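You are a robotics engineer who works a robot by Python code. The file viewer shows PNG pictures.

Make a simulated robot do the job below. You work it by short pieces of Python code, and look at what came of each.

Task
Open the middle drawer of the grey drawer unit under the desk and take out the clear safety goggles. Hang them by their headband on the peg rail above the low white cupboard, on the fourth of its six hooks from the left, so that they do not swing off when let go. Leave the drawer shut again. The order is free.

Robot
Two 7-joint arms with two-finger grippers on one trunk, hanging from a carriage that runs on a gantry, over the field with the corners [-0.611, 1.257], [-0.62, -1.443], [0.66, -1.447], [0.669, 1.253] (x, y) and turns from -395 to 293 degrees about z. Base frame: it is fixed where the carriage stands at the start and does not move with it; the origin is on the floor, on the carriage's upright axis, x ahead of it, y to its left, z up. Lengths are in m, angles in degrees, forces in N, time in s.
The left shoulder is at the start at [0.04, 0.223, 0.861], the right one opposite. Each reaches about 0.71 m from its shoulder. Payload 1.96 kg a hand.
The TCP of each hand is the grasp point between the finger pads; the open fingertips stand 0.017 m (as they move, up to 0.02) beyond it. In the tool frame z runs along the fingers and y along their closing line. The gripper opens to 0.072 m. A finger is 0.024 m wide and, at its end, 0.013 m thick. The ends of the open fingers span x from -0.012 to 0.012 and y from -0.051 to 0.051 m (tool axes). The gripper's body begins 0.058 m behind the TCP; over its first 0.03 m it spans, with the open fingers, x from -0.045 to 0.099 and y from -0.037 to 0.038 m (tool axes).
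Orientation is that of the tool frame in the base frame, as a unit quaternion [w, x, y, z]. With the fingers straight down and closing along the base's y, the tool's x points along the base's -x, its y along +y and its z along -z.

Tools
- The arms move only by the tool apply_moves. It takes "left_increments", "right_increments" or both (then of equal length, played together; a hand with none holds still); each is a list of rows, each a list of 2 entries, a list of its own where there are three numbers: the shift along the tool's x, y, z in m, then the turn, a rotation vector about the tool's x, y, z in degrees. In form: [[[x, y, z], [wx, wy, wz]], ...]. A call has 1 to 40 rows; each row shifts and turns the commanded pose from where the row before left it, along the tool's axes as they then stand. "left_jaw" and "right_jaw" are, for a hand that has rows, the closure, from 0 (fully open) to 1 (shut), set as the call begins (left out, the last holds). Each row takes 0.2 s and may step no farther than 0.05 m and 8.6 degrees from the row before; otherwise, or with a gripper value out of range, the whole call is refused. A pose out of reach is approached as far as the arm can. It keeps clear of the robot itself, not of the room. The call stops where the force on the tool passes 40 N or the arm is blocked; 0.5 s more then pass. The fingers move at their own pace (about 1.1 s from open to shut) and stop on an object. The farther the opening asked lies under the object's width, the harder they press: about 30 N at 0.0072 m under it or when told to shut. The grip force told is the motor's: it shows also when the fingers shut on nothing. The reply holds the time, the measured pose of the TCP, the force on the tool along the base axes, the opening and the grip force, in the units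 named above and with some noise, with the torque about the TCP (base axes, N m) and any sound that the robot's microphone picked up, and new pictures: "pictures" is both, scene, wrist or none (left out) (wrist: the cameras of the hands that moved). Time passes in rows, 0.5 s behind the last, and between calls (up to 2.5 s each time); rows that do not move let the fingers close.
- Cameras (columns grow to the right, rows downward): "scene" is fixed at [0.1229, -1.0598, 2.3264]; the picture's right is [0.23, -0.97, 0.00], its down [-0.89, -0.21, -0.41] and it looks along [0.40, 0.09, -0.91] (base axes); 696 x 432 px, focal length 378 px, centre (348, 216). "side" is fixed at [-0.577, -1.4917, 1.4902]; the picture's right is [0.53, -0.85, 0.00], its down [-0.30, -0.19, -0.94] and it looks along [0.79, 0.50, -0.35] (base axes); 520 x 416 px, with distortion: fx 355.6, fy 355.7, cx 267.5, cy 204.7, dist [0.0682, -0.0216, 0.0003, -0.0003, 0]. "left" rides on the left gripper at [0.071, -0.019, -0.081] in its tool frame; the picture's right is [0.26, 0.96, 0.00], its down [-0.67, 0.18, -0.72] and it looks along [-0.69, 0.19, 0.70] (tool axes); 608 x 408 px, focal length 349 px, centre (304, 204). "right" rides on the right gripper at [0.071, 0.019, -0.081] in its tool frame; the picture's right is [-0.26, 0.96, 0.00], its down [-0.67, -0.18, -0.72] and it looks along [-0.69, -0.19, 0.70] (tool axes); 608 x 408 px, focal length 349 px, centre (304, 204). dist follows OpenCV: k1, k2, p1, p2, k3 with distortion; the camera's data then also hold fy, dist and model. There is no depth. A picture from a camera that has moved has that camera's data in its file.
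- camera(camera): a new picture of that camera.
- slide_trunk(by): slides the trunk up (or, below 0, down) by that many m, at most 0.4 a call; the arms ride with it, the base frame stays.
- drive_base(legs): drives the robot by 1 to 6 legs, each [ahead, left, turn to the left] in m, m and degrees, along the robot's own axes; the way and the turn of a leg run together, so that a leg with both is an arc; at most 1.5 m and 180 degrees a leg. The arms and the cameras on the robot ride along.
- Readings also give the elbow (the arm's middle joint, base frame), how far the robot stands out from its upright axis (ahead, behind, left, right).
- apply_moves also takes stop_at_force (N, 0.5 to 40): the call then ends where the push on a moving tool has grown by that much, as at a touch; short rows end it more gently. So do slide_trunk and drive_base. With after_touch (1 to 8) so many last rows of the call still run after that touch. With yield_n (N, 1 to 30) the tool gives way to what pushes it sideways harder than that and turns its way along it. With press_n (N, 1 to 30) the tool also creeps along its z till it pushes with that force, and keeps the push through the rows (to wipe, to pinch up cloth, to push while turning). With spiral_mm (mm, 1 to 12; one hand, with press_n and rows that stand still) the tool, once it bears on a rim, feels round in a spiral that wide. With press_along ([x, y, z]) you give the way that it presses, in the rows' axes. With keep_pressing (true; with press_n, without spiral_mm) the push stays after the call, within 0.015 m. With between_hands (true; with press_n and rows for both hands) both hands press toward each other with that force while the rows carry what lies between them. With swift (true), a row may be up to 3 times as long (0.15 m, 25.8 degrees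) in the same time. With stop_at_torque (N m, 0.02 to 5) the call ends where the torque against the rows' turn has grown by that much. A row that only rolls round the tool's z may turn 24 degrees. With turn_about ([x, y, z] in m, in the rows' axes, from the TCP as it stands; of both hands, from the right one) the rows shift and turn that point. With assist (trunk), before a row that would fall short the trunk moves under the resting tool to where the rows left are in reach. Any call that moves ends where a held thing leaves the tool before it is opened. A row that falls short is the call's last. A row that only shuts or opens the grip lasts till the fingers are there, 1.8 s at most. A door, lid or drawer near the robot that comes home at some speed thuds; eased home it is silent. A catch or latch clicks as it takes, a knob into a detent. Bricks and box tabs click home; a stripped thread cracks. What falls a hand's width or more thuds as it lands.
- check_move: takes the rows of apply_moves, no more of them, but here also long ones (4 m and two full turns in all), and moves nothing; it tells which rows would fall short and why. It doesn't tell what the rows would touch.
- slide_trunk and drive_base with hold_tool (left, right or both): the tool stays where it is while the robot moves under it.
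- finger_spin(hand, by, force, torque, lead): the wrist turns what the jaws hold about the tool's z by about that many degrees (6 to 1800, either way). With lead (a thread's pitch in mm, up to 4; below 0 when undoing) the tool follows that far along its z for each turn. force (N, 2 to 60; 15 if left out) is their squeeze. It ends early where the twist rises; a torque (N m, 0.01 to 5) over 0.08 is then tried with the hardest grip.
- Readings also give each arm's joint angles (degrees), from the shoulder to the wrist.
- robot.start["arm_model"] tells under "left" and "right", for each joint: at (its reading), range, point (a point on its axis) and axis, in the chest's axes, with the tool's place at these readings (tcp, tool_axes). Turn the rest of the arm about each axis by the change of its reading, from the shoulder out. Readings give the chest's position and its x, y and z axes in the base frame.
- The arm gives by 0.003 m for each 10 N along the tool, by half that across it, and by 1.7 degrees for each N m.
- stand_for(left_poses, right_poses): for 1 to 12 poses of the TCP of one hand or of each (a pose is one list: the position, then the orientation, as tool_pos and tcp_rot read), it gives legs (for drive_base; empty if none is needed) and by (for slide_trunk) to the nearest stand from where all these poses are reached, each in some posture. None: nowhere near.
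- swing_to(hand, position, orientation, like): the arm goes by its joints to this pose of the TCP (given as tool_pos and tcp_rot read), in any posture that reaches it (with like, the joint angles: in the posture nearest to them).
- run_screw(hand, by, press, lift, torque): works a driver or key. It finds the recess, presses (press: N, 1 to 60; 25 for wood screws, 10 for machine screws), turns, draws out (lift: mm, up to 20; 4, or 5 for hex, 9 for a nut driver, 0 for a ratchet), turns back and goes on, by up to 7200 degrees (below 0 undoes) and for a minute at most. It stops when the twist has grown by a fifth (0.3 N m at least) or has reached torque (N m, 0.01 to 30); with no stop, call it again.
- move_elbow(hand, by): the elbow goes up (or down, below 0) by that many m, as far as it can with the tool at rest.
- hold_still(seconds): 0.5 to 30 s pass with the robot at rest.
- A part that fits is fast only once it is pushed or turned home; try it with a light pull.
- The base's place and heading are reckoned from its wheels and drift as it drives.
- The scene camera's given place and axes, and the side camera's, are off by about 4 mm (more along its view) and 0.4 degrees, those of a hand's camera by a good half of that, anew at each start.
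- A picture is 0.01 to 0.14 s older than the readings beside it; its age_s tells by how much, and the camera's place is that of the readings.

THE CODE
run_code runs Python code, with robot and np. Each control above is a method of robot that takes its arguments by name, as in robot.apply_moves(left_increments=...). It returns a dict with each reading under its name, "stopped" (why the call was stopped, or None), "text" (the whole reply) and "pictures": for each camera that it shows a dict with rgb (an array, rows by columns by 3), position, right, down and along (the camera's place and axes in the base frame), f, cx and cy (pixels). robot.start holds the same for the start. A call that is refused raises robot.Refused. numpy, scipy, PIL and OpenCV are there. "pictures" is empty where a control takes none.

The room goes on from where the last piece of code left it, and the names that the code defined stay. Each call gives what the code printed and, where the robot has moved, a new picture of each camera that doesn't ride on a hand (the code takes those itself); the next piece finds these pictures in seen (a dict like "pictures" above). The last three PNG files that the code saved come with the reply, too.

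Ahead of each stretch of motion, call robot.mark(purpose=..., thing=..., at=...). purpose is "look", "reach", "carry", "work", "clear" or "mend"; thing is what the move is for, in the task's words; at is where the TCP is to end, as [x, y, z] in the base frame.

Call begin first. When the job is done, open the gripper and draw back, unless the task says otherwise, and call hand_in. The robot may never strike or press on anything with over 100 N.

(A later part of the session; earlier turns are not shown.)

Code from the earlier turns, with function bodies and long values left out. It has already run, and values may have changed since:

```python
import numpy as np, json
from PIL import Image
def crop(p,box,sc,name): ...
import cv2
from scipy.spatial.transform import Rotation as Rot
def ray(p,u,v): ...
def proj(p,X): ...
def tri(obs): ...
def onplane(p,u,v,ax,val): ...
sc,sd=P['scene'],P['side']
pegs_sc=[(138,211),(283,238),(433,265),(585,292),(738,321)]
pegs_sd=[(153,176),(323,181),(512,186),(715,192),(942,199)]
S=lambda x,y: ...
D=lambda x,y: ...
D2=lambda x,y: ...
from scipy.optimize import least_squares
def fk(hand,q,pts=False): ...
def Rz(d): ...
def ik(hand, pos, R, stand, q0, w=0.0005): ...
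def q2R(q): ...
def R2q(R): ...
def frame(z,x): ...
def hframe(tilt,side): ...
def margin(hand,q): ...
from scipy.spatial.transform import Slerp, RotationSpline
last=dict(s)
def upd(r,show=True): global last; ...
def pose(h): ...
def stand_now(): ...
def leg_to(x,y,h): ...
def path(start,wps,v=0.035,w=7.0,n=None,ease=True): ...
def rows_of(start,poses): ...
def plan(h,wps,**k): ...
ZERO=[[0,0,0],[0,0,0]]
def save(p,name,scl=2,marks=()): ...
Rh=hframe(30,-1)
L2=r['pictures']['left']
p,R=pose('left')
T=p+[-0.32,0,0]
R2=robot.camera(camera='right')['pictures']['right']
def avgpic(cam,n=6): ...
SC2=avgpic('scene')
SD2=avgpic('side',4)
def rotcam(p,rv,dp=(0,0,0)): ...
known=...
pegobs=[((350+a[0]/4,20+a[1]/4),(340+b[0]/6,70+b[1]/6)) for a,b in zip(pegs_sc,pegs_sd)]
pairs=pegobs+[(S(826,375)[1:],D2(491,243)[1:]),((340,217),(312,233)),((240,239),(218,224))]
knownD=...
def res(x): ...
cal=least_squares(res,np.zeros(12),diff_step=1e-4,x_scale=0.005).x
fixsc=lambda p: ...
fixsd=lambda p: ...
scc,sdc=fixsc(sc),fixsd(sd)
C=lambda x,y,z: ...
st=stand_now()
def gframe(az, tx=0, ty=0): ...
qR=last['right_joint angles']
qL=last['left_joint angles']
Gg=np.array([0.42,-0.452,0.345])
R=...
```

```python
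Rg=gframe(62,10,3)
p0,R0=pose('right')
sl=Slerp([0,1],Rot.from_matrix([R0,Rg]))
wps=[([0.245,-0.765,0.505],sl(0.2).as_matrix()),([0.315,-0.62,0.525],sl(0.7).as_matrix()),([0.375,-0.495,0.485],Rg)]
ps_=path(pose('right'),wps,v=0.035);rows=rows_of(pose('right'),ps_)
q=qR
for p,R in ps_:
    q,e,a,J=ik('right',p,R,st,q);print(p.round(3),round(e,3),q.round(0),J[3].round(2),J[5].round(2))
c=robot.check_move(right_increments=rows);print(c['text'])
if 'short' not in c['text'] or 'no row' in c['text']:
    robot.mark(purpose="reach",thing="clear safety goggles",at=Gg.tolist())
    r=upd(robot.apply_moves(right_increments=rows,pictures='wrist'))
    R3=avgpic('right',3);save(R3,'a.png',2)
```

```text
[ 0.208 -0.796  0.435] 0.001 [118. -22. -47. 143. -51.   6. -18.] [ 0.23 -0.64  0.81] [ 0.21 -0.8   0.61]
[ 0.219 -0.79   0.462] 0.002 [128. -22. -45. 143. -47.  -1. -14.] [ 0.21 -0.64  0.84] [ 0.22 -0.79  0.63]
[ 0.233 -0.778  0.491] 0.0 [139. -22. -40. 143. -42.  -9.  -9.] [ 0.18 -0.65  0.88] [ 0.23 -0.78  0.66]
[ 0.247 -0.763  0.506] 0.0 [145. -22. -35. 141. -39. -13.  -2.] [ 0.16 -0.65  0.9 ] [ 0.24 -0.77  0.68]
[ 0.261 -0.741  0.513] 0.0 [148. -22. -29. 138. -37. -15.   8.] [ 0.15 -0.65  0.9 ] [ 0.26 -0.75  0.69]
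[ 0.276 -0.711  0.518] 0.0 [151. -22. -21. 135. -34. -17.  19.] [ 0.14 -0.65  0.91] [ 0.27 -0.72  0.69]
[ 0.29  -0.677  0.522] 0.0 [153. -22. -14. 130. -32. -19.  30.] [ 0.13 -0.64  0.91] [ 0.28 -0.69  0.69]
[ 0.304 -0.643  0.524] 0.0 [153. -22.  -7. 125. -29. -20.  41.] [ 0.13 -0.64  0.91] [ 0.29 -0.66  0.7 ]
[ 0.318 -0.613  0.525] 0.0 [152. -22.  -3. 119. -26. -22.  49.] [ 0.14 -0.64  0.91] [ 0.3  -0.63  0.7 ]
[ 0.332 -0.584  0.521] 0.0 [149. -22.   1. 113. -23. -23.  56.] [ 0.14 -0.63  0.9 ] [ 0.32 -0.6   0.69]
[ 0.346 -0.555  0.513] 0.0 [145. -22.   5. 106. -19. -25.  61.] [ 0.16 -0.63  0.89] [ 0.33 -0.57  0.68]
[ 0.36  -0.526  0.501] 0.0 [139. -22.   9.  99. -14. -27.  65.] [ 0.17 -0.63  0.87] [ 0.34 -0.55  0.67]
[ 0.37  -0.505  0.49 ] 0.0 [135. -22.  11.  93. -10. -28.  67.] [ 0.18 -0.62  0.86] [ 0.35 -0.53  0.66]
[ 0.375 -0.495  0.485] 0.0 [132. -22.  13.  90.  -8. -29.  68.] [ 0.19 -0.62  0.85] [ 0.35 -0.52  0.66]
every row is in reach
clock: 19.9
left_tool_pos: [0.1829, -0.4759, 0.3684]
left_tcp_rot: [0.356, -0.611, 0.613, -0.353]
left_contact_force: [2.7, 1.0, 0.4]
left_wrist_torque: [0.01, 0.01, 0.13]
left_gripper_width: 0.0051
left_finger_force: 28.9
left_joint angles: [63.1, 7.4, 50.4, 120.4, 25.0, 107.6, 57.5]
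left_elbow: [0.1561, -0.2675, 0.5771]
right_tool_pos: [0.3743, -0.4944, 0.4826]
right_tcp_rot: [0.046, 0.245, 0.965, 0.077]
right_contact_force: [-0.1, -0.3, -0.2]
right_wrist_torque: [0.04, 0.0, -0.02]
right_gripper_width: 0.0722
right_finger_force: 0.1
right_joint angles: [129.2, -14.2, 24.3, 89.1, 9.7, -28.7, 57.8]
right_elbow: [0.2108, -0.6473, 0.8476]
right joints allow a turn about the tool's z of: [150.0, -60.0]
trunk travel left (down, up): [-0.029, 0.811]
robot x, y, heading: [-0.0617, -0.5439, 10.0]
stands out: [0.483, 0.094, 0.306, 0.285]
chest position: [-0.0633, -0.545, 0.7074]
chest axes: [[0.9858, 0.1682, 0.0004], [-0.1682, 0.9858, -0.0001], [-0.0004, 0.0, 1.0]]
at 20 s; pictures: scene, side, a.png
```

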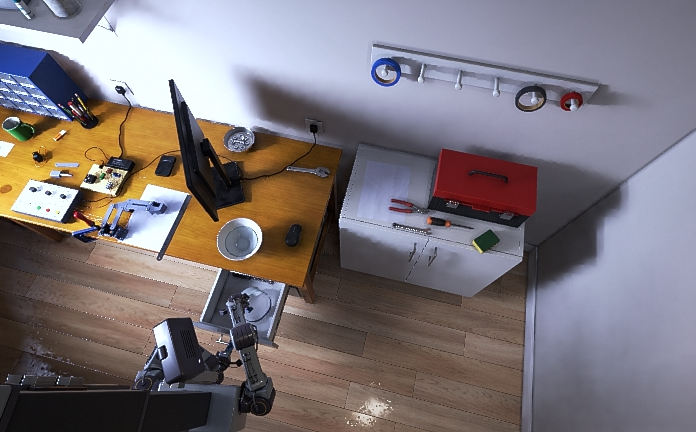

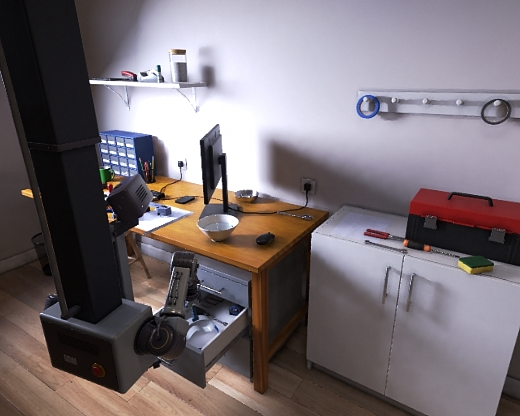

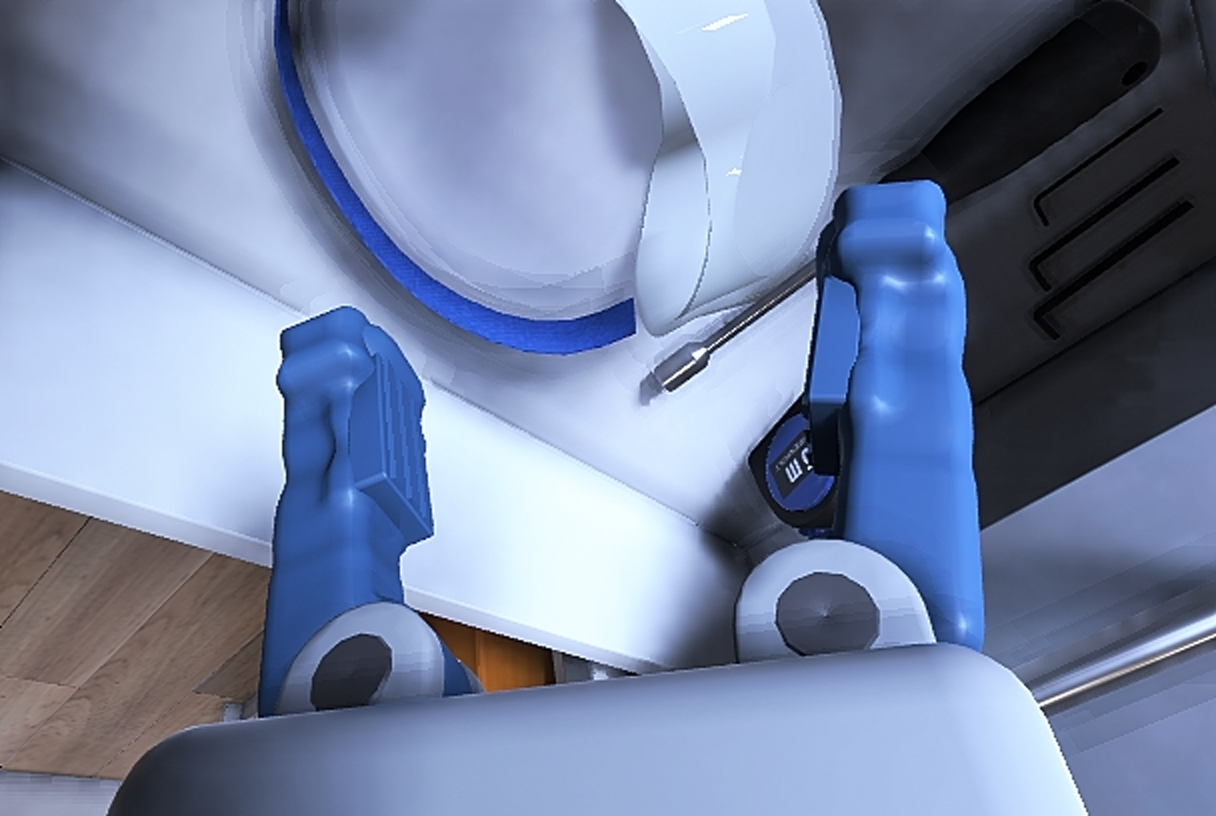

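```python
SD3=fixsd(avgpic('side',8));SC3=fixsc(avgpic('scene',4));SC2c=fixsc(SC2)
def cropg(p,box,scl,name,marks=(),lines=(),gain=None,grid=10):
    im=p['rgb'][box[1]:box[3],box[0]:box[2]]
    if gain is not None: im=np.clip((im.astype(float)-gain[0])*255/(gain[1]-gain[0]),0,255).astype(np.uint8)
    im=cv2.resize(im,None,fx=scl,fy=scl,interpolation=cv2.INTER_CUBIC).copy()
    f=lambda X:tuple(int(round(t-0.5)) for t in (proj(p,X)-box[:2])*scl)
    for X in marks: cv2.drawMarker(im,f(X),(255,0,0),cv2.MARKER_CROSS,12,1)
    for ln,col in lines:
        for a,b in zip(ln[:-1],ln[1:]): cv2.line(im,f(a),f(b),col,1,cv2.LINE_AA)
    Image.fromarray(im).save(name)
cropg(SD3,(178,305,238,355),18,'a.png')
cropg(R3,(270,0,450,190),6,'b.png',gain=(100,255))
print(R3['position'])
```

```text
[ 0.3092 -0.454   0.5641]
at 20 s; pictures: a.png, b.png
```

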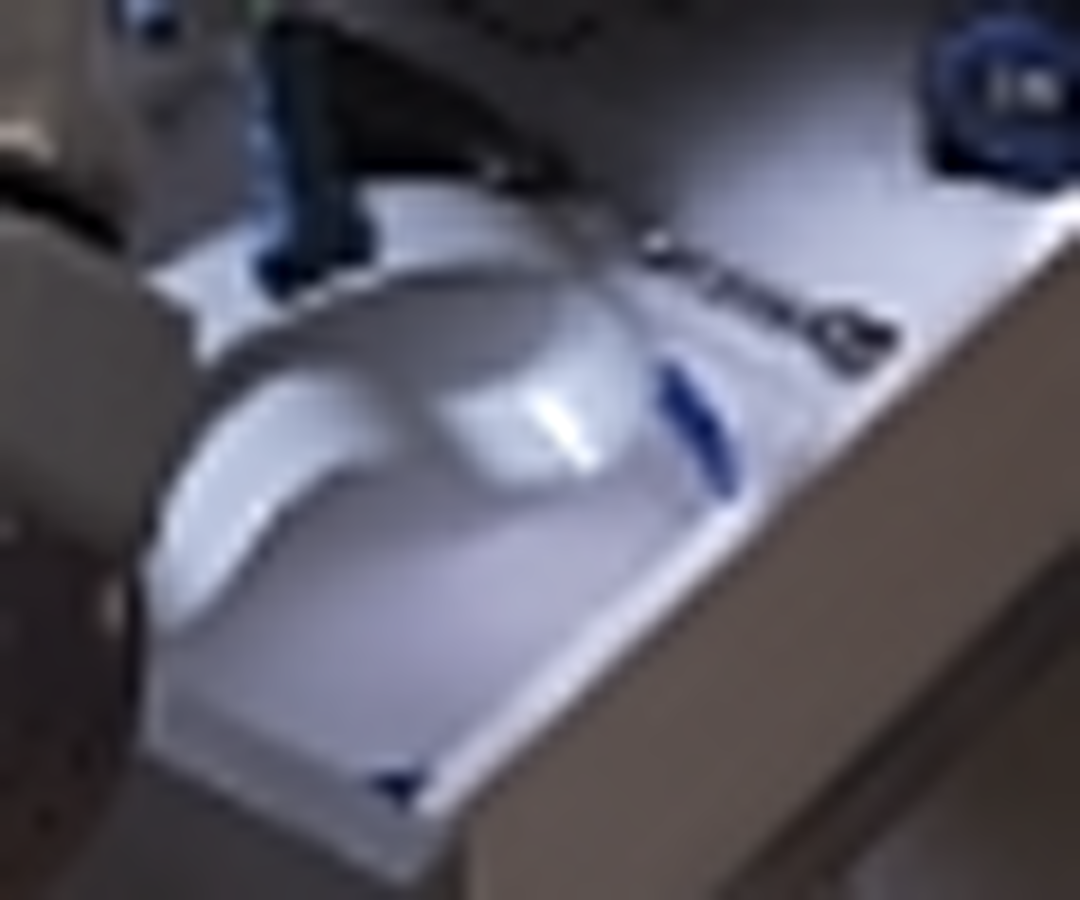

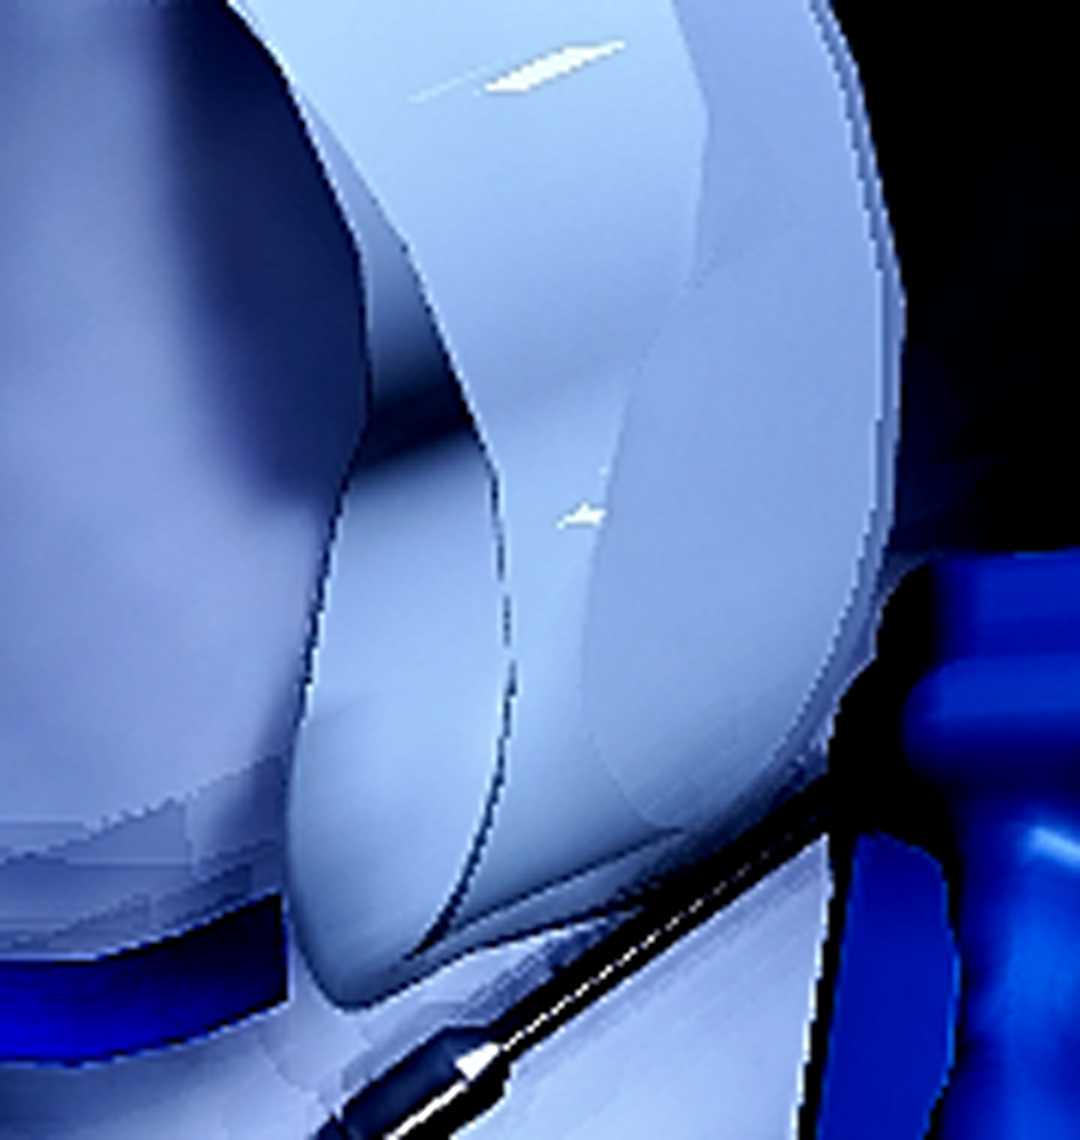

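```python
Hh=lambda x,y:(R3,270+x/6,y/6)
Sd=lambda x,y:(SD3,178+x/18,305+y/18)
Sc=lambda x,y:(SC2c,225+x/18,278+y/18)
print('band end',tri([Hh(285,945),Sd(665,385),Sc(680,258)]),tri([Hh(285,945),Sd(665,385)]))
print('bit holder',tri([(R3,678/2,370/2),Sd(850,338),Sc(835,82)]))
print('tape',tri([(R3,805/2,462/2),Sd(1025,85)]))
print('floor edge at y=-0.645',onplane(R3,0,158/2,1,-0.645),onplane(R3,700/2,524/2,1,-0.645),'wall top',onplane(R3,0,464/2,1,-0.645),onplane(R3,600/2,655/2,1,-0.645))
print('corner',tri([(R3,700/2,524/2),(R3,700/2+1,524/2)])[1])
for z in(0.35,0.36,0.37):
    print('z',z)
    print(' inner top rim',[onplane(*Hh(*u),2,z)[:2].round(3) for u in[(230,0),(290,80),(405,245),(495,475),(510,680),(430,940)]])
    print(' outer top rim',[onplane(*Hh(*u),2,z)[:2].round(3) for u in[(830,0),(905,300),(895,500),(860,670),(800,780)]])
    print(' side inner rim',[onplane(*Sd(*u),2,z)[:2].round(3) for u in[(150,530),(200,390),(300,310),(430,268),(540,262),(620,300)]])
    print(' scene outer',[onplane(*Sc(*u),2,z)[:2].round(3) for u in[(200,520),(205,410),(270,290),(360,205),(470,160)]])
for z in (0.32,0.33,0.34):
    print('band',z,[onplane(R3,u[0]/2,u[1]/2,2,z)[:2].round(3) for u in[(281,10),(295,100),(340,190),(420,283),(530,337),(630,317)]])
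    print('band scene',z,[onplane(*Sc(*u),2,z)[:2].round(3) for u in[(330,690),(410,765),(520,785),(660,730),(770,610),(820,480),(800,350),(730,275)]])
```

```text
band end (array([ 0.4687, -0.5385,  0.3479]), [0.0022, 0.0026, 0.003]) (array([ 0.4719, -0.5392,  0.3454]), [0.0012, 0.0012])
bit holder (array([ 0.5297, -0.5566,  0.3263]), [0.0002, 0.0025, 0.0026])
tape (array([ 0.6181, -0.5468,  0.3483]), [0.0007, 0.0007])
floor edge at y=-0.645 [ 0.2787 -0.645   0.31  ] [ 0.6687 -0.645   0.3096] wall top [ 0.3181 -0.645   0.4247] [ 0.5405 -0.645   0.4293]
corner [0.0, 0.0]
z 0.35
 inner top rim [array([ 0.382, -0.466]), array([ 0.392, -0.467]), array([ 0.412, -0.469]), array([ 0.439, -0.478]), array([ 0.462, -0.493]), array([ 0.485, -0.525])]
 outer top rim [array([ 0.426, -0.425]), array([ 0.458, -0.434]), array([ 0.479, -0.447]), array([ 0.496, -0.462]), array([ 0.504, -0.476])]
 side inner rim [array([ 0.356, -0.467]), array([ 0.401, -0.441]), array([ 0.438, -0.441]), array([ 0.469, -0.459]), array([ 0.486, -0.483]), array([ 0.486, -0.511])]
 scene outer [array([ 0.362, -0.427]), array([ 0.393, -0.418]), array([ 0.43 , -0.424]), array([ 0.459, -0.441]), array([ 0.479, -0.468])]
z 0.36
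 inner top rim [array([ 0.379, -0.466]), array([ 0.388, -0.466]), array([ 0.407, -0.468]), array([ 0.433, -0.477]), array([ 0.455, -0.491]), array([ 0.477, -0.521])]
 outer top rim [array([ 0.42 , -0.426]), array([ 0.451, -0.435]), array([ 0.471, -0.448]), array([ 0.487, -0.462]), array([ 0.495, -0.475])]
 side inner rim [array([ 0.348, -0.476]), array([ 0.392, -0.45 ]), array([ 0.429, -0.45 ]), array([ 0.46 , -0.468]), array([ 0.477, -0.492]), array([ 0.476, -0.52 ])]
 scene outer [array([ 0.361, -0.431]), array([ 0.391, -0.421]), array([ 0.428, -0.427]), array([ 0.458, -0.444]), array([ 0.478, -0.471])]
z 0.37
 inner top rim [array([ 0.375, -0.465]), array([ 0.384, -0.466]), array([ 0.402, -0.468]), array([ 0.427, -0.476]), array([ 0.447, -0.489]), array([ 0.469, -0.518])]
 outer top rim [array([ 0.415, -0.428]), array([ 0.444, -0.436]), array([ 0.463, -0.448]), array([ 0.478, -0.461]), array([ 0.486, -0.474])]
 side inner rim [array([ 0.34 , -0.485]), array([ 0.384, -0.459]), array([ 0.42, -0.46]), array([ 0.451, -0.477]), array([ 0.468, -0.501]), array([ 0.467, -0.529])]
 scene outer [array([ 0.36 , -0.434]), array([ 0.39 , -0.424]), array([ 0.427, -0.431]), array([ 0.456, -0.448]), array([ 0.476, -0.474])]
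band 0.32 [array([ 0.32, -0.54]), array([ 0.337, -0.561]), array([ 0.364, -0.58 ]), array([ 0.409, -0.595]), array([ 0.463, -0.588]), array([ 0.491, -0.552])]
band scene 0.32 [array([ 0.329, -0.471]), array([ 0.314, -0.5  ]), array([ 0.316, -0.533]), array([ 0.34 , -0.567]), array([ 0.379, -0.587]), array([ 0.418, -0.59 ]), array([ 0.453, -0.572]), array([ 0.47 , -0.545])]
band 0.33 [array([ 0.32 , -0.537]), array([ 0.335, -0.557]), array([ 0.362, -0.574]), array([ 0.405, -0.589]), array([ 0.457, -0.583]), array([ 0.484, -0.548])]
band scene 0.33 [array([ 0.328, -0.474]), array([ 0.313, -0.503]), array([ 0.315, -0.536]), array([ 0.339, -0.569]), array([ 0.378, -0.589]), array([ 0.417, -0.592]), array([ 0.452, -0.575]), array([ 0.468, -0.548])]
band 0.34 [array([ 0.319, -0.533]), array([ 0.334, -0.552]), array([ 0.359, -0.569]), array([ 0.401, -0.583]), array([ 0.451, -0.577]), array([ 0.476, -0.544])]
band scene 0.34 [array([ 0.327, -0.477]), array([ 0.312, -0.506]), array([ 0.314, -0.538]), array([ 0.338, -0.572]), array([ 0.377, -0.592]), array([ 0.416, -0.594]), array([ 0.45 , -0.577]), array([ 0.466, -0.55 ])]
at 20 s; pictures: none, as the robot has not moved
```

```python
camL=dict(position=np.array([0.071,-0.019,-0.081]),right=np.array([0.2636,0.9646,0]),down=np.array([-0.674,0.1839,-0.7155]),along=np.array([-0.6901,0.1889,0.6986]),f=349.1,cx=304,cy=204)
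camR=dict(position=np.array([0.071,0.019,-0.081]),right=np.array([-0.2622,0.965,0]),down=np.array([-0.675,-0.1827,-0.7148]),along=np.array([-0.6896,-0.1879,0.6994]),f=349.1,cx=304,cy=204)
for n,pts in dict(o72=[(838,350),(845,400),(838,485)],o43=[(752,325),(770,400),(785,472)],o05=[(668,335),(700,410),(725,475)]).items():
    print(n,[onplane(camL,u/2,v/2,0,0.009).round(4) for u,v in pts])
print('far edge', [onplane(camL,u/2,v/2,0,-0.009).round(4) for u,v in[(786,543),(742,535),(686,537),(722,380)]])
cropg(L2,(330,120,470,300),6,'a.png',gain=(0,140))
az=63.4;fa=np.array([np.cos(np.radians(az)),np.sin(np.radians(az)),0])
Gg=np.array([0.427,-0.455,0.364])
st=stand_now()
for tx,ty in[(4,0),(6,0),(8,0),(10,0),(8,5),(12,0)]:
    R=gframe(az,tx,ty);q,e,a,J=ik('right',Gg,R,st,last['right_joint angles'])
    print(tx,ty,q.round(0),round(e,4),round(a,1),J[3].round(2),J[5].round(2),robot.check_move(right_increments=plan('right',[(Gg-R[:,2]*0.06,R),(Gg,R)]))['text'])
```

```text
o72 [array([0.009 , 0.0367, 0.0049]), array([ 0.009 ,  0.0348, -0.0071]), array([ 0.009 ,  0.0292, -0.0243])]
o43 [array([0.009 , 0.0218, 0.0064]), array([ 0.009 ,  0.022 , -0.0105]), array([ 0.009 ,  0.0218, -0.0237])]
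o05 [array([ 0.009 ,  0.0072, -0.0007]), array([ 0.009 ,  0.0109, -0.0153]), array([ 0.009 ,  0.0131, -0.026 ])]
far edge [array([-0.009 ,  0.031 , -0.0215]), array([-0.009 ,  0.0238, -0.0213]), array([-0.009 ,  0.0147, -0.0233]), array([-0.009 ,  0.0247,  0.0128])]
4 0 [ 88. -22.  20.  34.  26. -46.  37.] 0.0049 1.6 [ 0.23 -0.61  0.67] [ 0.42 -0.47  0.54] right hand would fall short: row 6, 7 (row 6: joint 2 at its end (1 is at the shoulder); short by 0.011 m and 0.0 degrees; another posture of the arm reaches the last pose; with assist the robot looks for a place from which the rows are in reach)
6 0 [ 88. -22.  20.  34.  25. -46.  37.] 0.0015 0.5 [ 0.23 -0.61  0.67] [ 0.42 -0.47  0.54] every row is in reach
8 0 [ 91. -22.  12.  40.  11. -43.  50.] 0.0 0.0 [ 0.23 -0.61  0.69] [ 0.42 -0.48  0.54] every row is in reach
10 0 [ 93. -21.  12.  45.   8. -40.  52.] 0.0 0.0 [ 0.24 -0.62  0.69] [ 0.41 -0.48  0.53] every row is in reach
8 5 [ 91. -22.  22.  41.  27. -36.  38.] 0.0 0.0 [ 0.23 -0.61  0.69] [ 0.4  -0.47  0.53] every row is in reach
12 0 [ 94. -20.  14.  48.   7. -36.  52.] 0.0 0.0 [ 0.24 -0.62  0.7 ] [ 0.41 -0.49  0.53] every row is in reach
at 20 s; pictures: scene, side, a.png
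```

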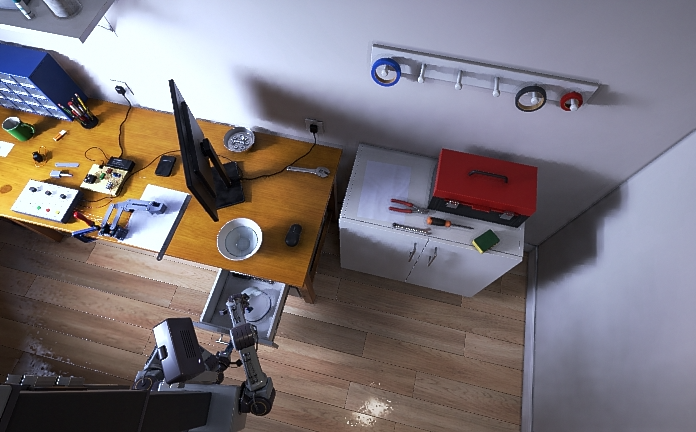

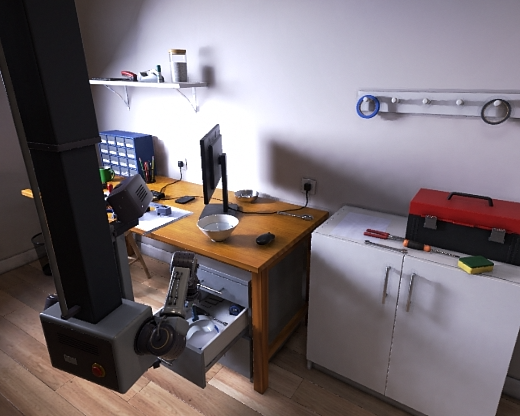

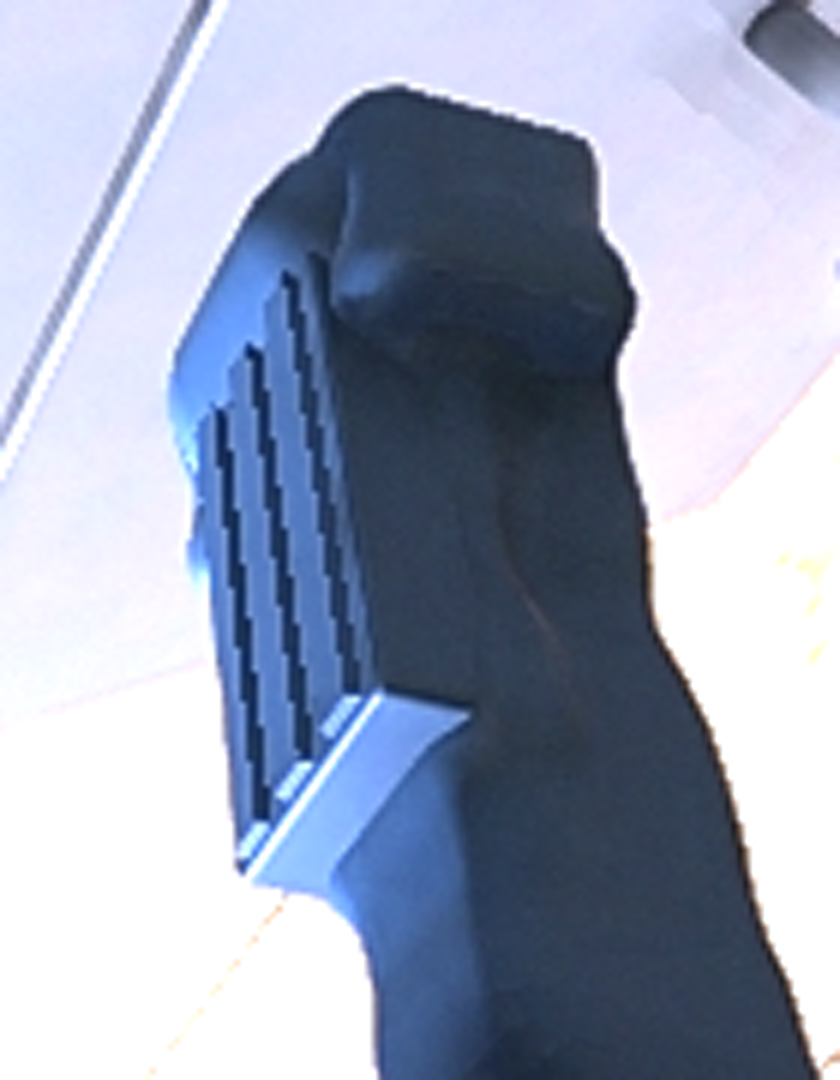

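```python
Rg=gframe(az,7.5,0)
pre=Gg-Rg[:,2]*0.048
r=upd(robot.apply_moves(right_increments=plan('right',[(pre,Rg)],v=0.025),pictures='wrist'))
R4=avgpic('right',3)
sa=np.array([fa[1],-fa[0],0])
inner=[np.array([*u,0.376]) for u in[(0.373,-0.465),(0.382,-0.466),(0.399,-0.4675),(0.423,-0.475),(0.443,-0.488),(0.465,-0.516)]]
outer=[np.array([*u,0.376]) for u in[(0.389,-0.426),(0.412,-0.429),(0.44,-0.437),(0.459,-0.448),(0.474,-0.461)]]
axis=[Gg*[1,1,0]+[0,0,0.376]+fa*t for t in(-0.036,0,0.036)]
cropg(R4,(0,0,608,408),2,'a.png',lines=[(inner,(255,0,0)),(outer,(255,0,0)),(axis,(0,255,0))])
save(R4,'b.png',2)
```

```text
clock: 21.7
left_tool_pos: [0.1828, -0.4759, 0.3684]
left_tcp_rot: [0.355, -0.611, 0.613, -0.353]
left_contact_force: [1.5, 1.2, 0.1]
left_wrist_torque: [0.01, 0.02, 0.07]
left_gripper_width: 0.0051
left_finger_force: 29.3
left_joint angles: [63.2, 7.6, 50.7, 120.6, 24.9, 107.7, 57.2]
left_elbow: [0.1597, -0.2651, 0.5738]
right_tool_pos: [0.4233, -0.4617, 0.4142]
right_tcp_rot: [0.015, 0.227, 0.972, 0.064]
right_contact_force: [-0.4, -0.2, 0.3]
right_wrist_torque: [0.03, 0.0, 0.0]
right_gripper_width: 0.0722
right_finger_force: 0.1
right_joint angles: [103.8, -19.8, 17.8, 53.4, 12.1, -42.8, 49.8]
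right_elbow: [0.2325, -0.6215, 0.7393]
right joints allow a turn about the tool's z of: [170.0, -230.0]
trunk travel left (down, up): [-0.029, 0.811]
robot x, y, heading: [-0.0617, -0.5439, 10.0]
stands out: [0.536, 0.094, 0.307, 0.288]
chest position: [-0.0635, -0.5447, 0.7059]
chest axes: [[0.9858, 0.1682, 0.0001], [-0.1682, 0.9858, 0.0001], [-0.0001, -0.0001, 1.0]]
at 22 s; pictures: scene, side, a.png, b.png
```

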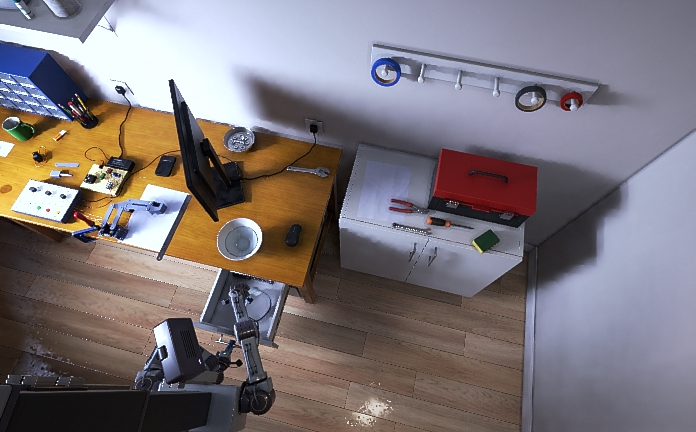

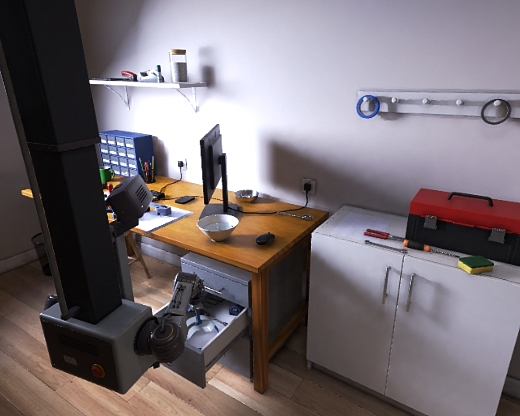

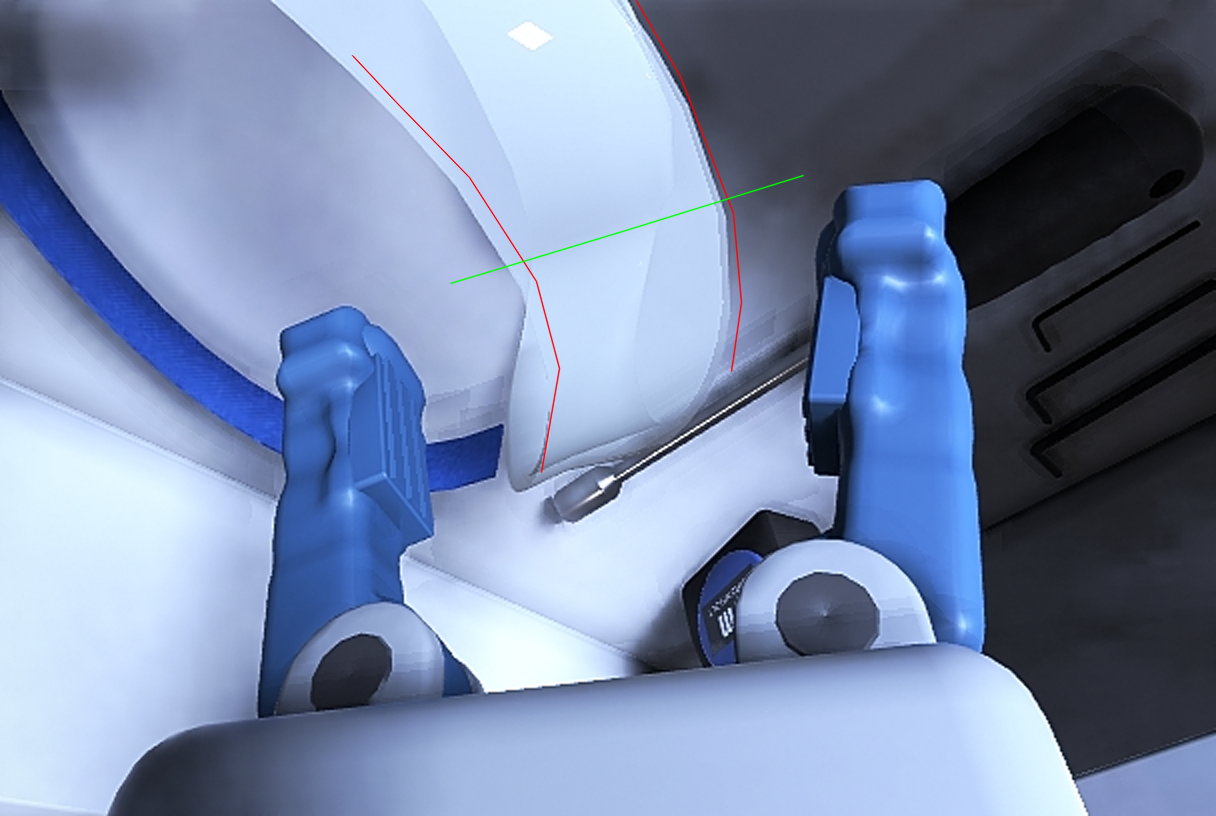

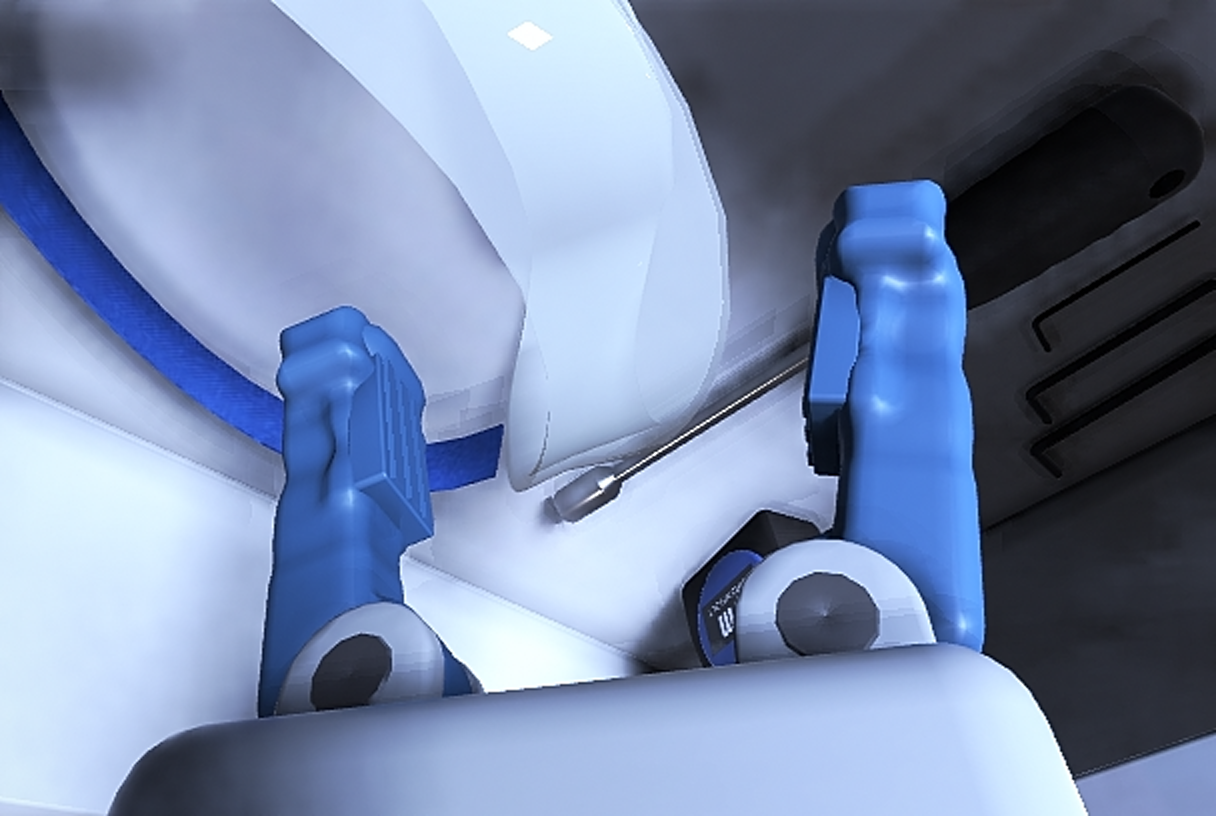

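```python
Gg=np.array([0.4265,-0.4565,0.3625])
r=upd(robot.apply_moves(right_increments=plan('right',[(Gg,Rg)],v=0.016)),False);print(r['stopped'],r['right_tool_pos'],r['right_contact_force'])
R5=robot.camera(camera='right')['pictures']['right'];save(R5,'a.png',2)
if r['stopped'] is None and np.linalg.norm(r['right_contact_force'])<3:
    r=upd(robot.apply_moves(right_increments=[ZERO],right_jaw=0.54,pictures='wrist'))
    R6=robot.camera(camera='right')['pictures']['right'];save(R6,'b.png',2)
```

```text
None [0.4262, -0.4574, 0.3611] [0.8, 0.5, 0.0]
clock: 24.7
left_tool_pos: [0.1827, -0.4759, 0.3684]
left_tcp_rot: [0.355, -0.611, 0.613, -0.353]
left_contact_force: [0.3, 0.9, 1.0]
left_mean force: [0.98, 0.74, 0.32]
left_wrist_torque: [-0.03, 0.01, 0.1]
left_gripper_width: 0.0051
left_finger_force: 28.6
left_joint angles: [63.2, 7.6, 50.7, 120.6, 25.0, 107.7, 57.2]
left_elbow: [0.1597, -0.2651, 0.5738]
right_tool_pos: [0.4247, -0.4586, 0.3616]
right_tcp_rot: [0.013, 0.232, 0.971, 0.05]
right_contact_force: [-1.3, -0.7, 5.5]
right_mean force: [-0.31, -0.48, 1.81]
right_wrist_torque: [-0.74, 0.36, -0.03]
right_gripper_width: 0.0466
right_finger_force: 29.7
right_joint angles: [89.8, -23.0, 11.8, 37.4, 12.8, -46.4, 49.3]
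right_elbow: [0.2315, -0.6111, 0.6781]
right joints allow a turn about the tool's z of: [150.0, -230.0]
trunk travel left (down, up): [-0.029, 0.811]
robot x, y, heading: [-0.0617, -0.5439, 10.0]
stands out: [0.539, 0.094, 0.306, 0.289]
chest position: [-0.0635, -0.5447, 0.7059]
chest axes: [[0.9858, 0.1682, 0.0002], [-0.1682, 0.9858, 0.0], [-0.0002, 0.0, 1.0]]
at 25 s; pictures: scene, side, a.png, b.png
```

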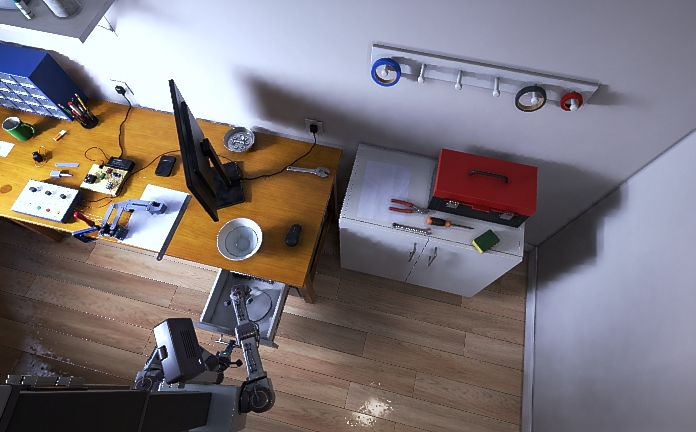

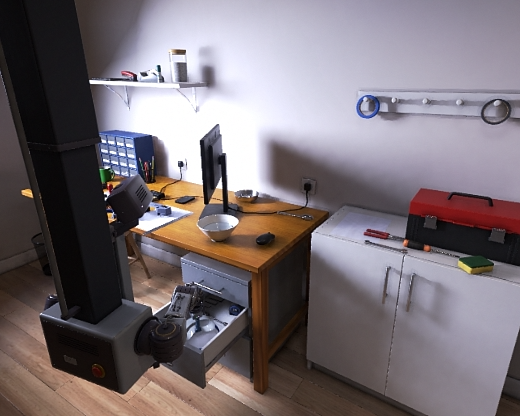

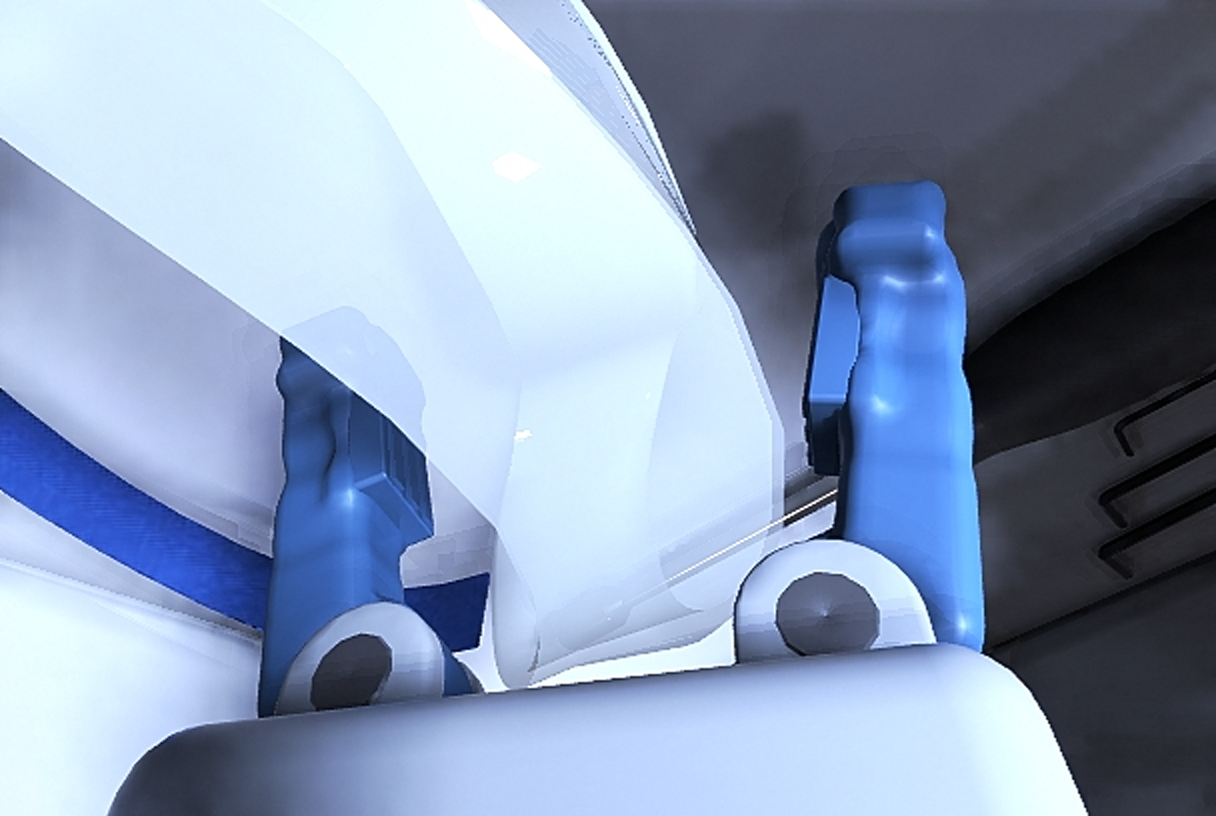

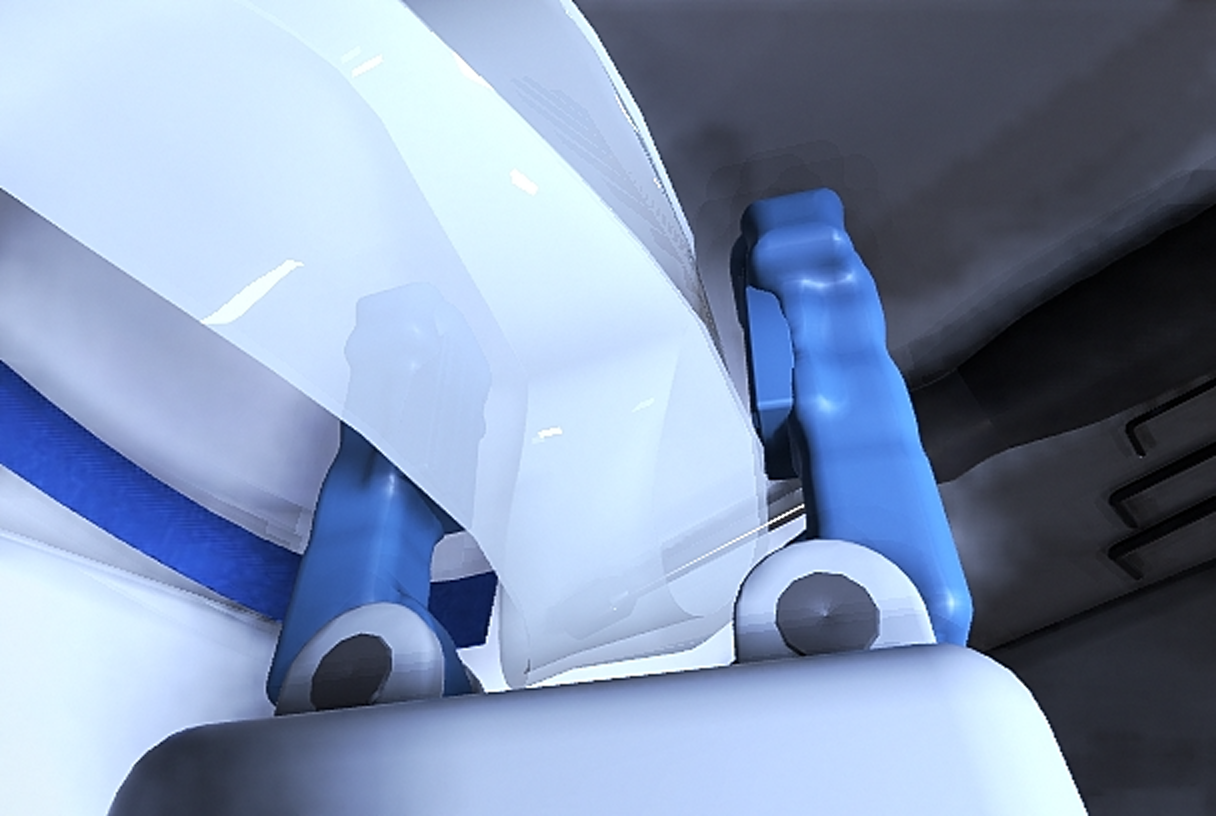

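```python
Rhang=frame([1,0,0],[0,-1,0]);print(Rhang)
Ph=np.array([1.115,-1.343,1.225])
q0=[100,0,10,90,0,90,-80]
for st2 in[(0.55,-0.97,-15,1.40),(0.55,-0.97,-15,1.45),(0.55,-1.0,-10,1.45),(0.6,-0.97,-20,1.42),(0.52,-1.0,0,1.42),(0.55,-0.97,0,1.42)]:
    print(st2)
    for d in(0,-0.08,-0.16):
        q,e,a,J=ik('right',Ph+[d,0,0.02],Rhang,st2,q0);print('  ',d,q.round(0),round(e,4),round(a,1),J[1].round(2),J[3].round(2))
st=stand_now();p0,R0=pose('right')
Rc=gframe(105,0,12)
sl=Slerp([0,1],Rot.from_matrix([Rg,Rc]))
wpsC=[([0.412,-0.468,0.43],Rg),([0.385,-0.50,0.53],sl(0.05).as_matrix()),([0.335,-0.62,0.58],sl(0.5).as_matrix()),([0.275,-0.76,0.57],Rc)]
start=(Gg,Rg)
ps_=path(start,wpsC,v=0.03);rowsC=rows_of(start,ps_)
# goggles outline in the tool frame
th=np.linspace(0,2*np.pi,25)
Gpts=np.array([[0.083*np.cos(t),-0.063+0.086*np.sin(t),z] for t in th for z in(-0.016,0.056)])
q=last['right_joint angles']
for p,R in ps_:
    q,e,a,J=ik('right',p,R,st,q,w=0.01);W=Gpts@R.T+p
    print(p.round(3),round(e,3),q.round(0),J[3].round(2),J[5].round(2),W.min(0).round(3),W.max(0).round(3))
print(robot.check_move(right_increments=rowsC)['text'])
```

```text
[[ 0.  0.  1.]
 [-1.  0.  0.]
 [ 0. -1.  0.]]
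(0.55, -0.97, -15, 1.4)
   0 [104. -10. -27.  71. -22.  60. -80.] 0.0 0.0 [ 0.53 -1.2   1.4 ] [ 0.79 -1.23  1.44]
   -0.08 [106. -22. -40.  96. -27.  79. -72.] 0.0 0.0 [ 0.53 -1.2   1.4 ] [ 0.79 -1.18  1.45]
   -0.16 [109. -22. -27. 116.  24.  97. -34.] 0.0 0.0 [ 0.53 -1.2   1.4 ] [ 0.79 -1.17  1.46]
(0.55, -0.97, -15, 1.45)
   0 [ 95.  -8. -26.  63. -18.  61. -79.] 0.0 0.0 [ 0.53 -1.2   1.45] [ 0.79 -1.24  1.45]
   -0.08 [ 99. -18. -34.  90. -13.  81. -66.] 0.0 0.0 [ 0.53 -1.2   1.45] [ 0.79 -1.2   1.46]
   -0.16 [100. -20. -31. 109.   5.  98. -52.] 0.0 0.0 [ 0.53 -1.2   1.45] [ 0.79 -1.19  1.47]
(0.55, -1.0, -10, 1.45)
   0 [ 99.  -8. -24.  75. -14.  67. -78.] 0.0 0.0 [ 0.55 -1.23  1.45] [ 0.81 -1.25  1.46]
   -0.08 [102. -16. -28.  98.  -6.  85. -65.] 0.0 0.0 [ 0.55 -1.23  1.45] [ 0.81 -1.21  1.48]
   -0.16 [104. -14. -23. 116.   8. 102. -57.] 0.0 0.0 [ 0.55 -1.23  1.45] [ 0.81 -1.22  1.49]
(0.6, -0.97, -20, 1.42)
   0 [102. -18. -30.  79. -22.  68. -77.] 0.0 0.0 [ 0.56 -1.19  1.42] [ 0.82 -1.22  1.45]
   -0.08 [  98.  -22.  -48.   95.  -69.   85. -108.] 0.0 0.0 [ 0.56 -1.19  1.42] [ 0.82 -1.2   1.44]
   -0.16 [107. -22. -23. 119.  22. 104. -40.] 0.0 0.0 [ 0.56 -1.19  1.42] [ 0.82 -1.19  1.47]
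(0.52, -1.0, 0, 1.42)
   0 [104.  -2. -30.  82. -15.  69. -75.] 0.0 0.0 [ 0.56 -1.22  1.42] [ 0.82 -1.23  1.46]
   -0.08 [106. -11. -34. 105.  -5.  86. -60.] 0.0 0.0 [ 0.56 -1.22  1.42] [ 0.82 -1.19  1.47]
   -0.16 [108.  -8. -29. 122.   8. 103. -52.] 0.0 0.0 [ 0.56 -1.22  1.42] [ 0.81 -1.2   1.48]
(0.55, -0.97, 0, 1.42)
   0 [102.  -4. -39.  88. -17.  76. -67.] 0.0 0.0 [ 0.59 -1.19  1.42] [ 0.85 -1.19  1.45]
   -0.08 [102. -10. -40. 109.  -1.  93. -50.] 0.0 0.0 [ 0.59 -1.19  1.42] [ 0.85 -1.16  1.45]
   -0.16 [104.  -5. -34. 124.  11. 110. -45.] 0.0 0.0 [ 0.59 -1.19  1.42] [ 0.85 -1.19  1.46]
[ 0.425 -0.458  0.372] 0.0 [ 94. -21.  14.  44.  12. -43.  49.] [ 0.23 -0.62  0.7 ] [ 0.41 -0.48  0.54] [ 0.312 -0.6    0.297] [ 0.483 -0.422  0.391]
[ 0.42  -0.461  0.394] 0.0 [101. -20.  17.  52.  12. -41.  50.] [ 0.24 -0.62  0.72] [ 0.41 -0.48  0.57] [ 0.308 -0.603  0.319] [ 0.479 -0.426  0.412]
[ 0.414 -0.466  0.421] 0.0 [108. -18.  20.  61.  12. -40.  51.] [ 0.24 -0.63  0.76] [ 0.4  -0.49  0.59] [ 0.302 -0.608  0.346] [ 0.473 -0.431  0.44 ]
[ 0.407 -0.472  0.45 ] 0.0 [115. -17.  22.  68.  12. -40.  51.] [ 0.23 -0.63  0.79] [ 0.4  -0.49  0.62] [ 0.296 -0.615  0.375] [ 0.467 -0.437  0.469]
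[ 0.401 -0.48   0.48 ] 0.0 [122. -15.  24.  74.  12. -40.  51.] [ 0.22 -0.64  0.81] [ 0.39 -0.5   0.65] [ 0.289 -0.622  0.406] [ 0.46  -0.445  0.499]
[ 0.393 -0.488  0.508] 0.0 [128. -13.  25.  79.  12. -41.  51.] [ 0.21 -0.65  0.84] [ 0.38 -0.51  0.68] [ 0.283 -0.631  0.434] [ 0.454 -0.454  0.527]
[ 0.385 -0.499  0.529] 0.0 [133. -11.  26.  84.  12. -41.  51.] [ 0.2  -0.66  0.86] [ 0.37 -0.52  0.7 ] [ 0.275 -0.643  0.455] [ 0.446 -0.466  0.548]
[ 0.376 -0.516  0.545] 0.0 [138.  -9.  26.  91.  11. -40.  47.] [ 0.19 -0.67  0.88] [ 0.36 -0.53  0.72] [ 0.27  -0.661  0.47 ] [ 0.441 -0.484  0.564]
[ 0.366 -0.54   0.559] 0.0 [143.  -6.  24.  98.  10. -39.  43.] [ 0.18 -0.69  0.9 ] [ 0.35 -0.56  0.73] [ 0.264 -0.687  0.485] [ 0.436 -0.509  0.578]
[ 0.355 -0.568  0.57 ] 0.0 [149.  -4.  22. 105.   9. -37.  37.] [ 0.16 -0.7   0.91] [ 0.34 -0.58  0.74] [ 0.257 -0.716  0.497] [ 0.43  -0.539  0.591]
[ 0.344 -0.597  0.578] 0.0 [154.  -1.  19. 112.   8. -35.  31.] [ 0.15 -0.72  0.93] [ 0.32 -0.61  0.75] [ 0.251 -0.745  0.505] [ 0.423 -0.569  0.599]
[ 0.333 -0.624  0.58 ] 0.0 [158.   1.  16. 118.   7. -33.  25.] [ 0.13 -0.73  0.94] [ 0.31 -0.64  0.75] [ 0.244 -0.773  0.507] [ 0.417 -0.597  0.603]
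[ 0.322 -0.65   0.58 ] 0.0 [162.   3.  13. 123.   7. -30.  18.] [ 0.12 -0.74  0.94] [ 0.3  -0.66  0.75] [ 0.237 -0.8    0.507] [ 0.411 -0.623  0.604]
[ 0.311 -0.676  0.579] 0.0 [165.   5.   9. 128.   7. -28.  11.] [ 0.11 -0.76  0.95] [ 0.28 -0.69  0.75] [ 0.23  -0.826  0.507] [ 0.405 -0.65   0.606]
[ 0.3   -0.703  0.578] 0.0 [168.   6.   4. 133.   7. -25.   2.] [ 0.1  -0.77  0.95] [ 0.27 -0.71  0.75] [ 0.223 -0.852  0.505] [ 0.398 -0.677  0.606]
[ 0.288 -0.73   0.575] 0.002 [169.  -5. -11. 137. -11. -22.  -5.] [ 0.09 -0.73  0.96] [ 0.26 -0.74  0.74] [ 0.215 -0.878  0.503] [ 0.392 -0.703  0.605]
[ 0.279 -0.75   0.572] 0.001 [169.  -9. -19. 140. -17. -20. -12.] [ 0.08 -0.71  0.96] [ 0.25 -0.76  0.74] [ 0.209 -0.898  0.5  ] [ 0.387 -0.723  0.604]
[ 0.275 -0.76   0.57 ] 0.0 [169.  -8. -22. 141. -18. -19. -17.] [ 0.08 -0.72  0.96] [ 0.24 -0.77  0.74] [ 0.207 -0.907  0.498] [ 0.384 -0.732  0.603]
every row is in reach
at 25 s; pictures: scene, side
```

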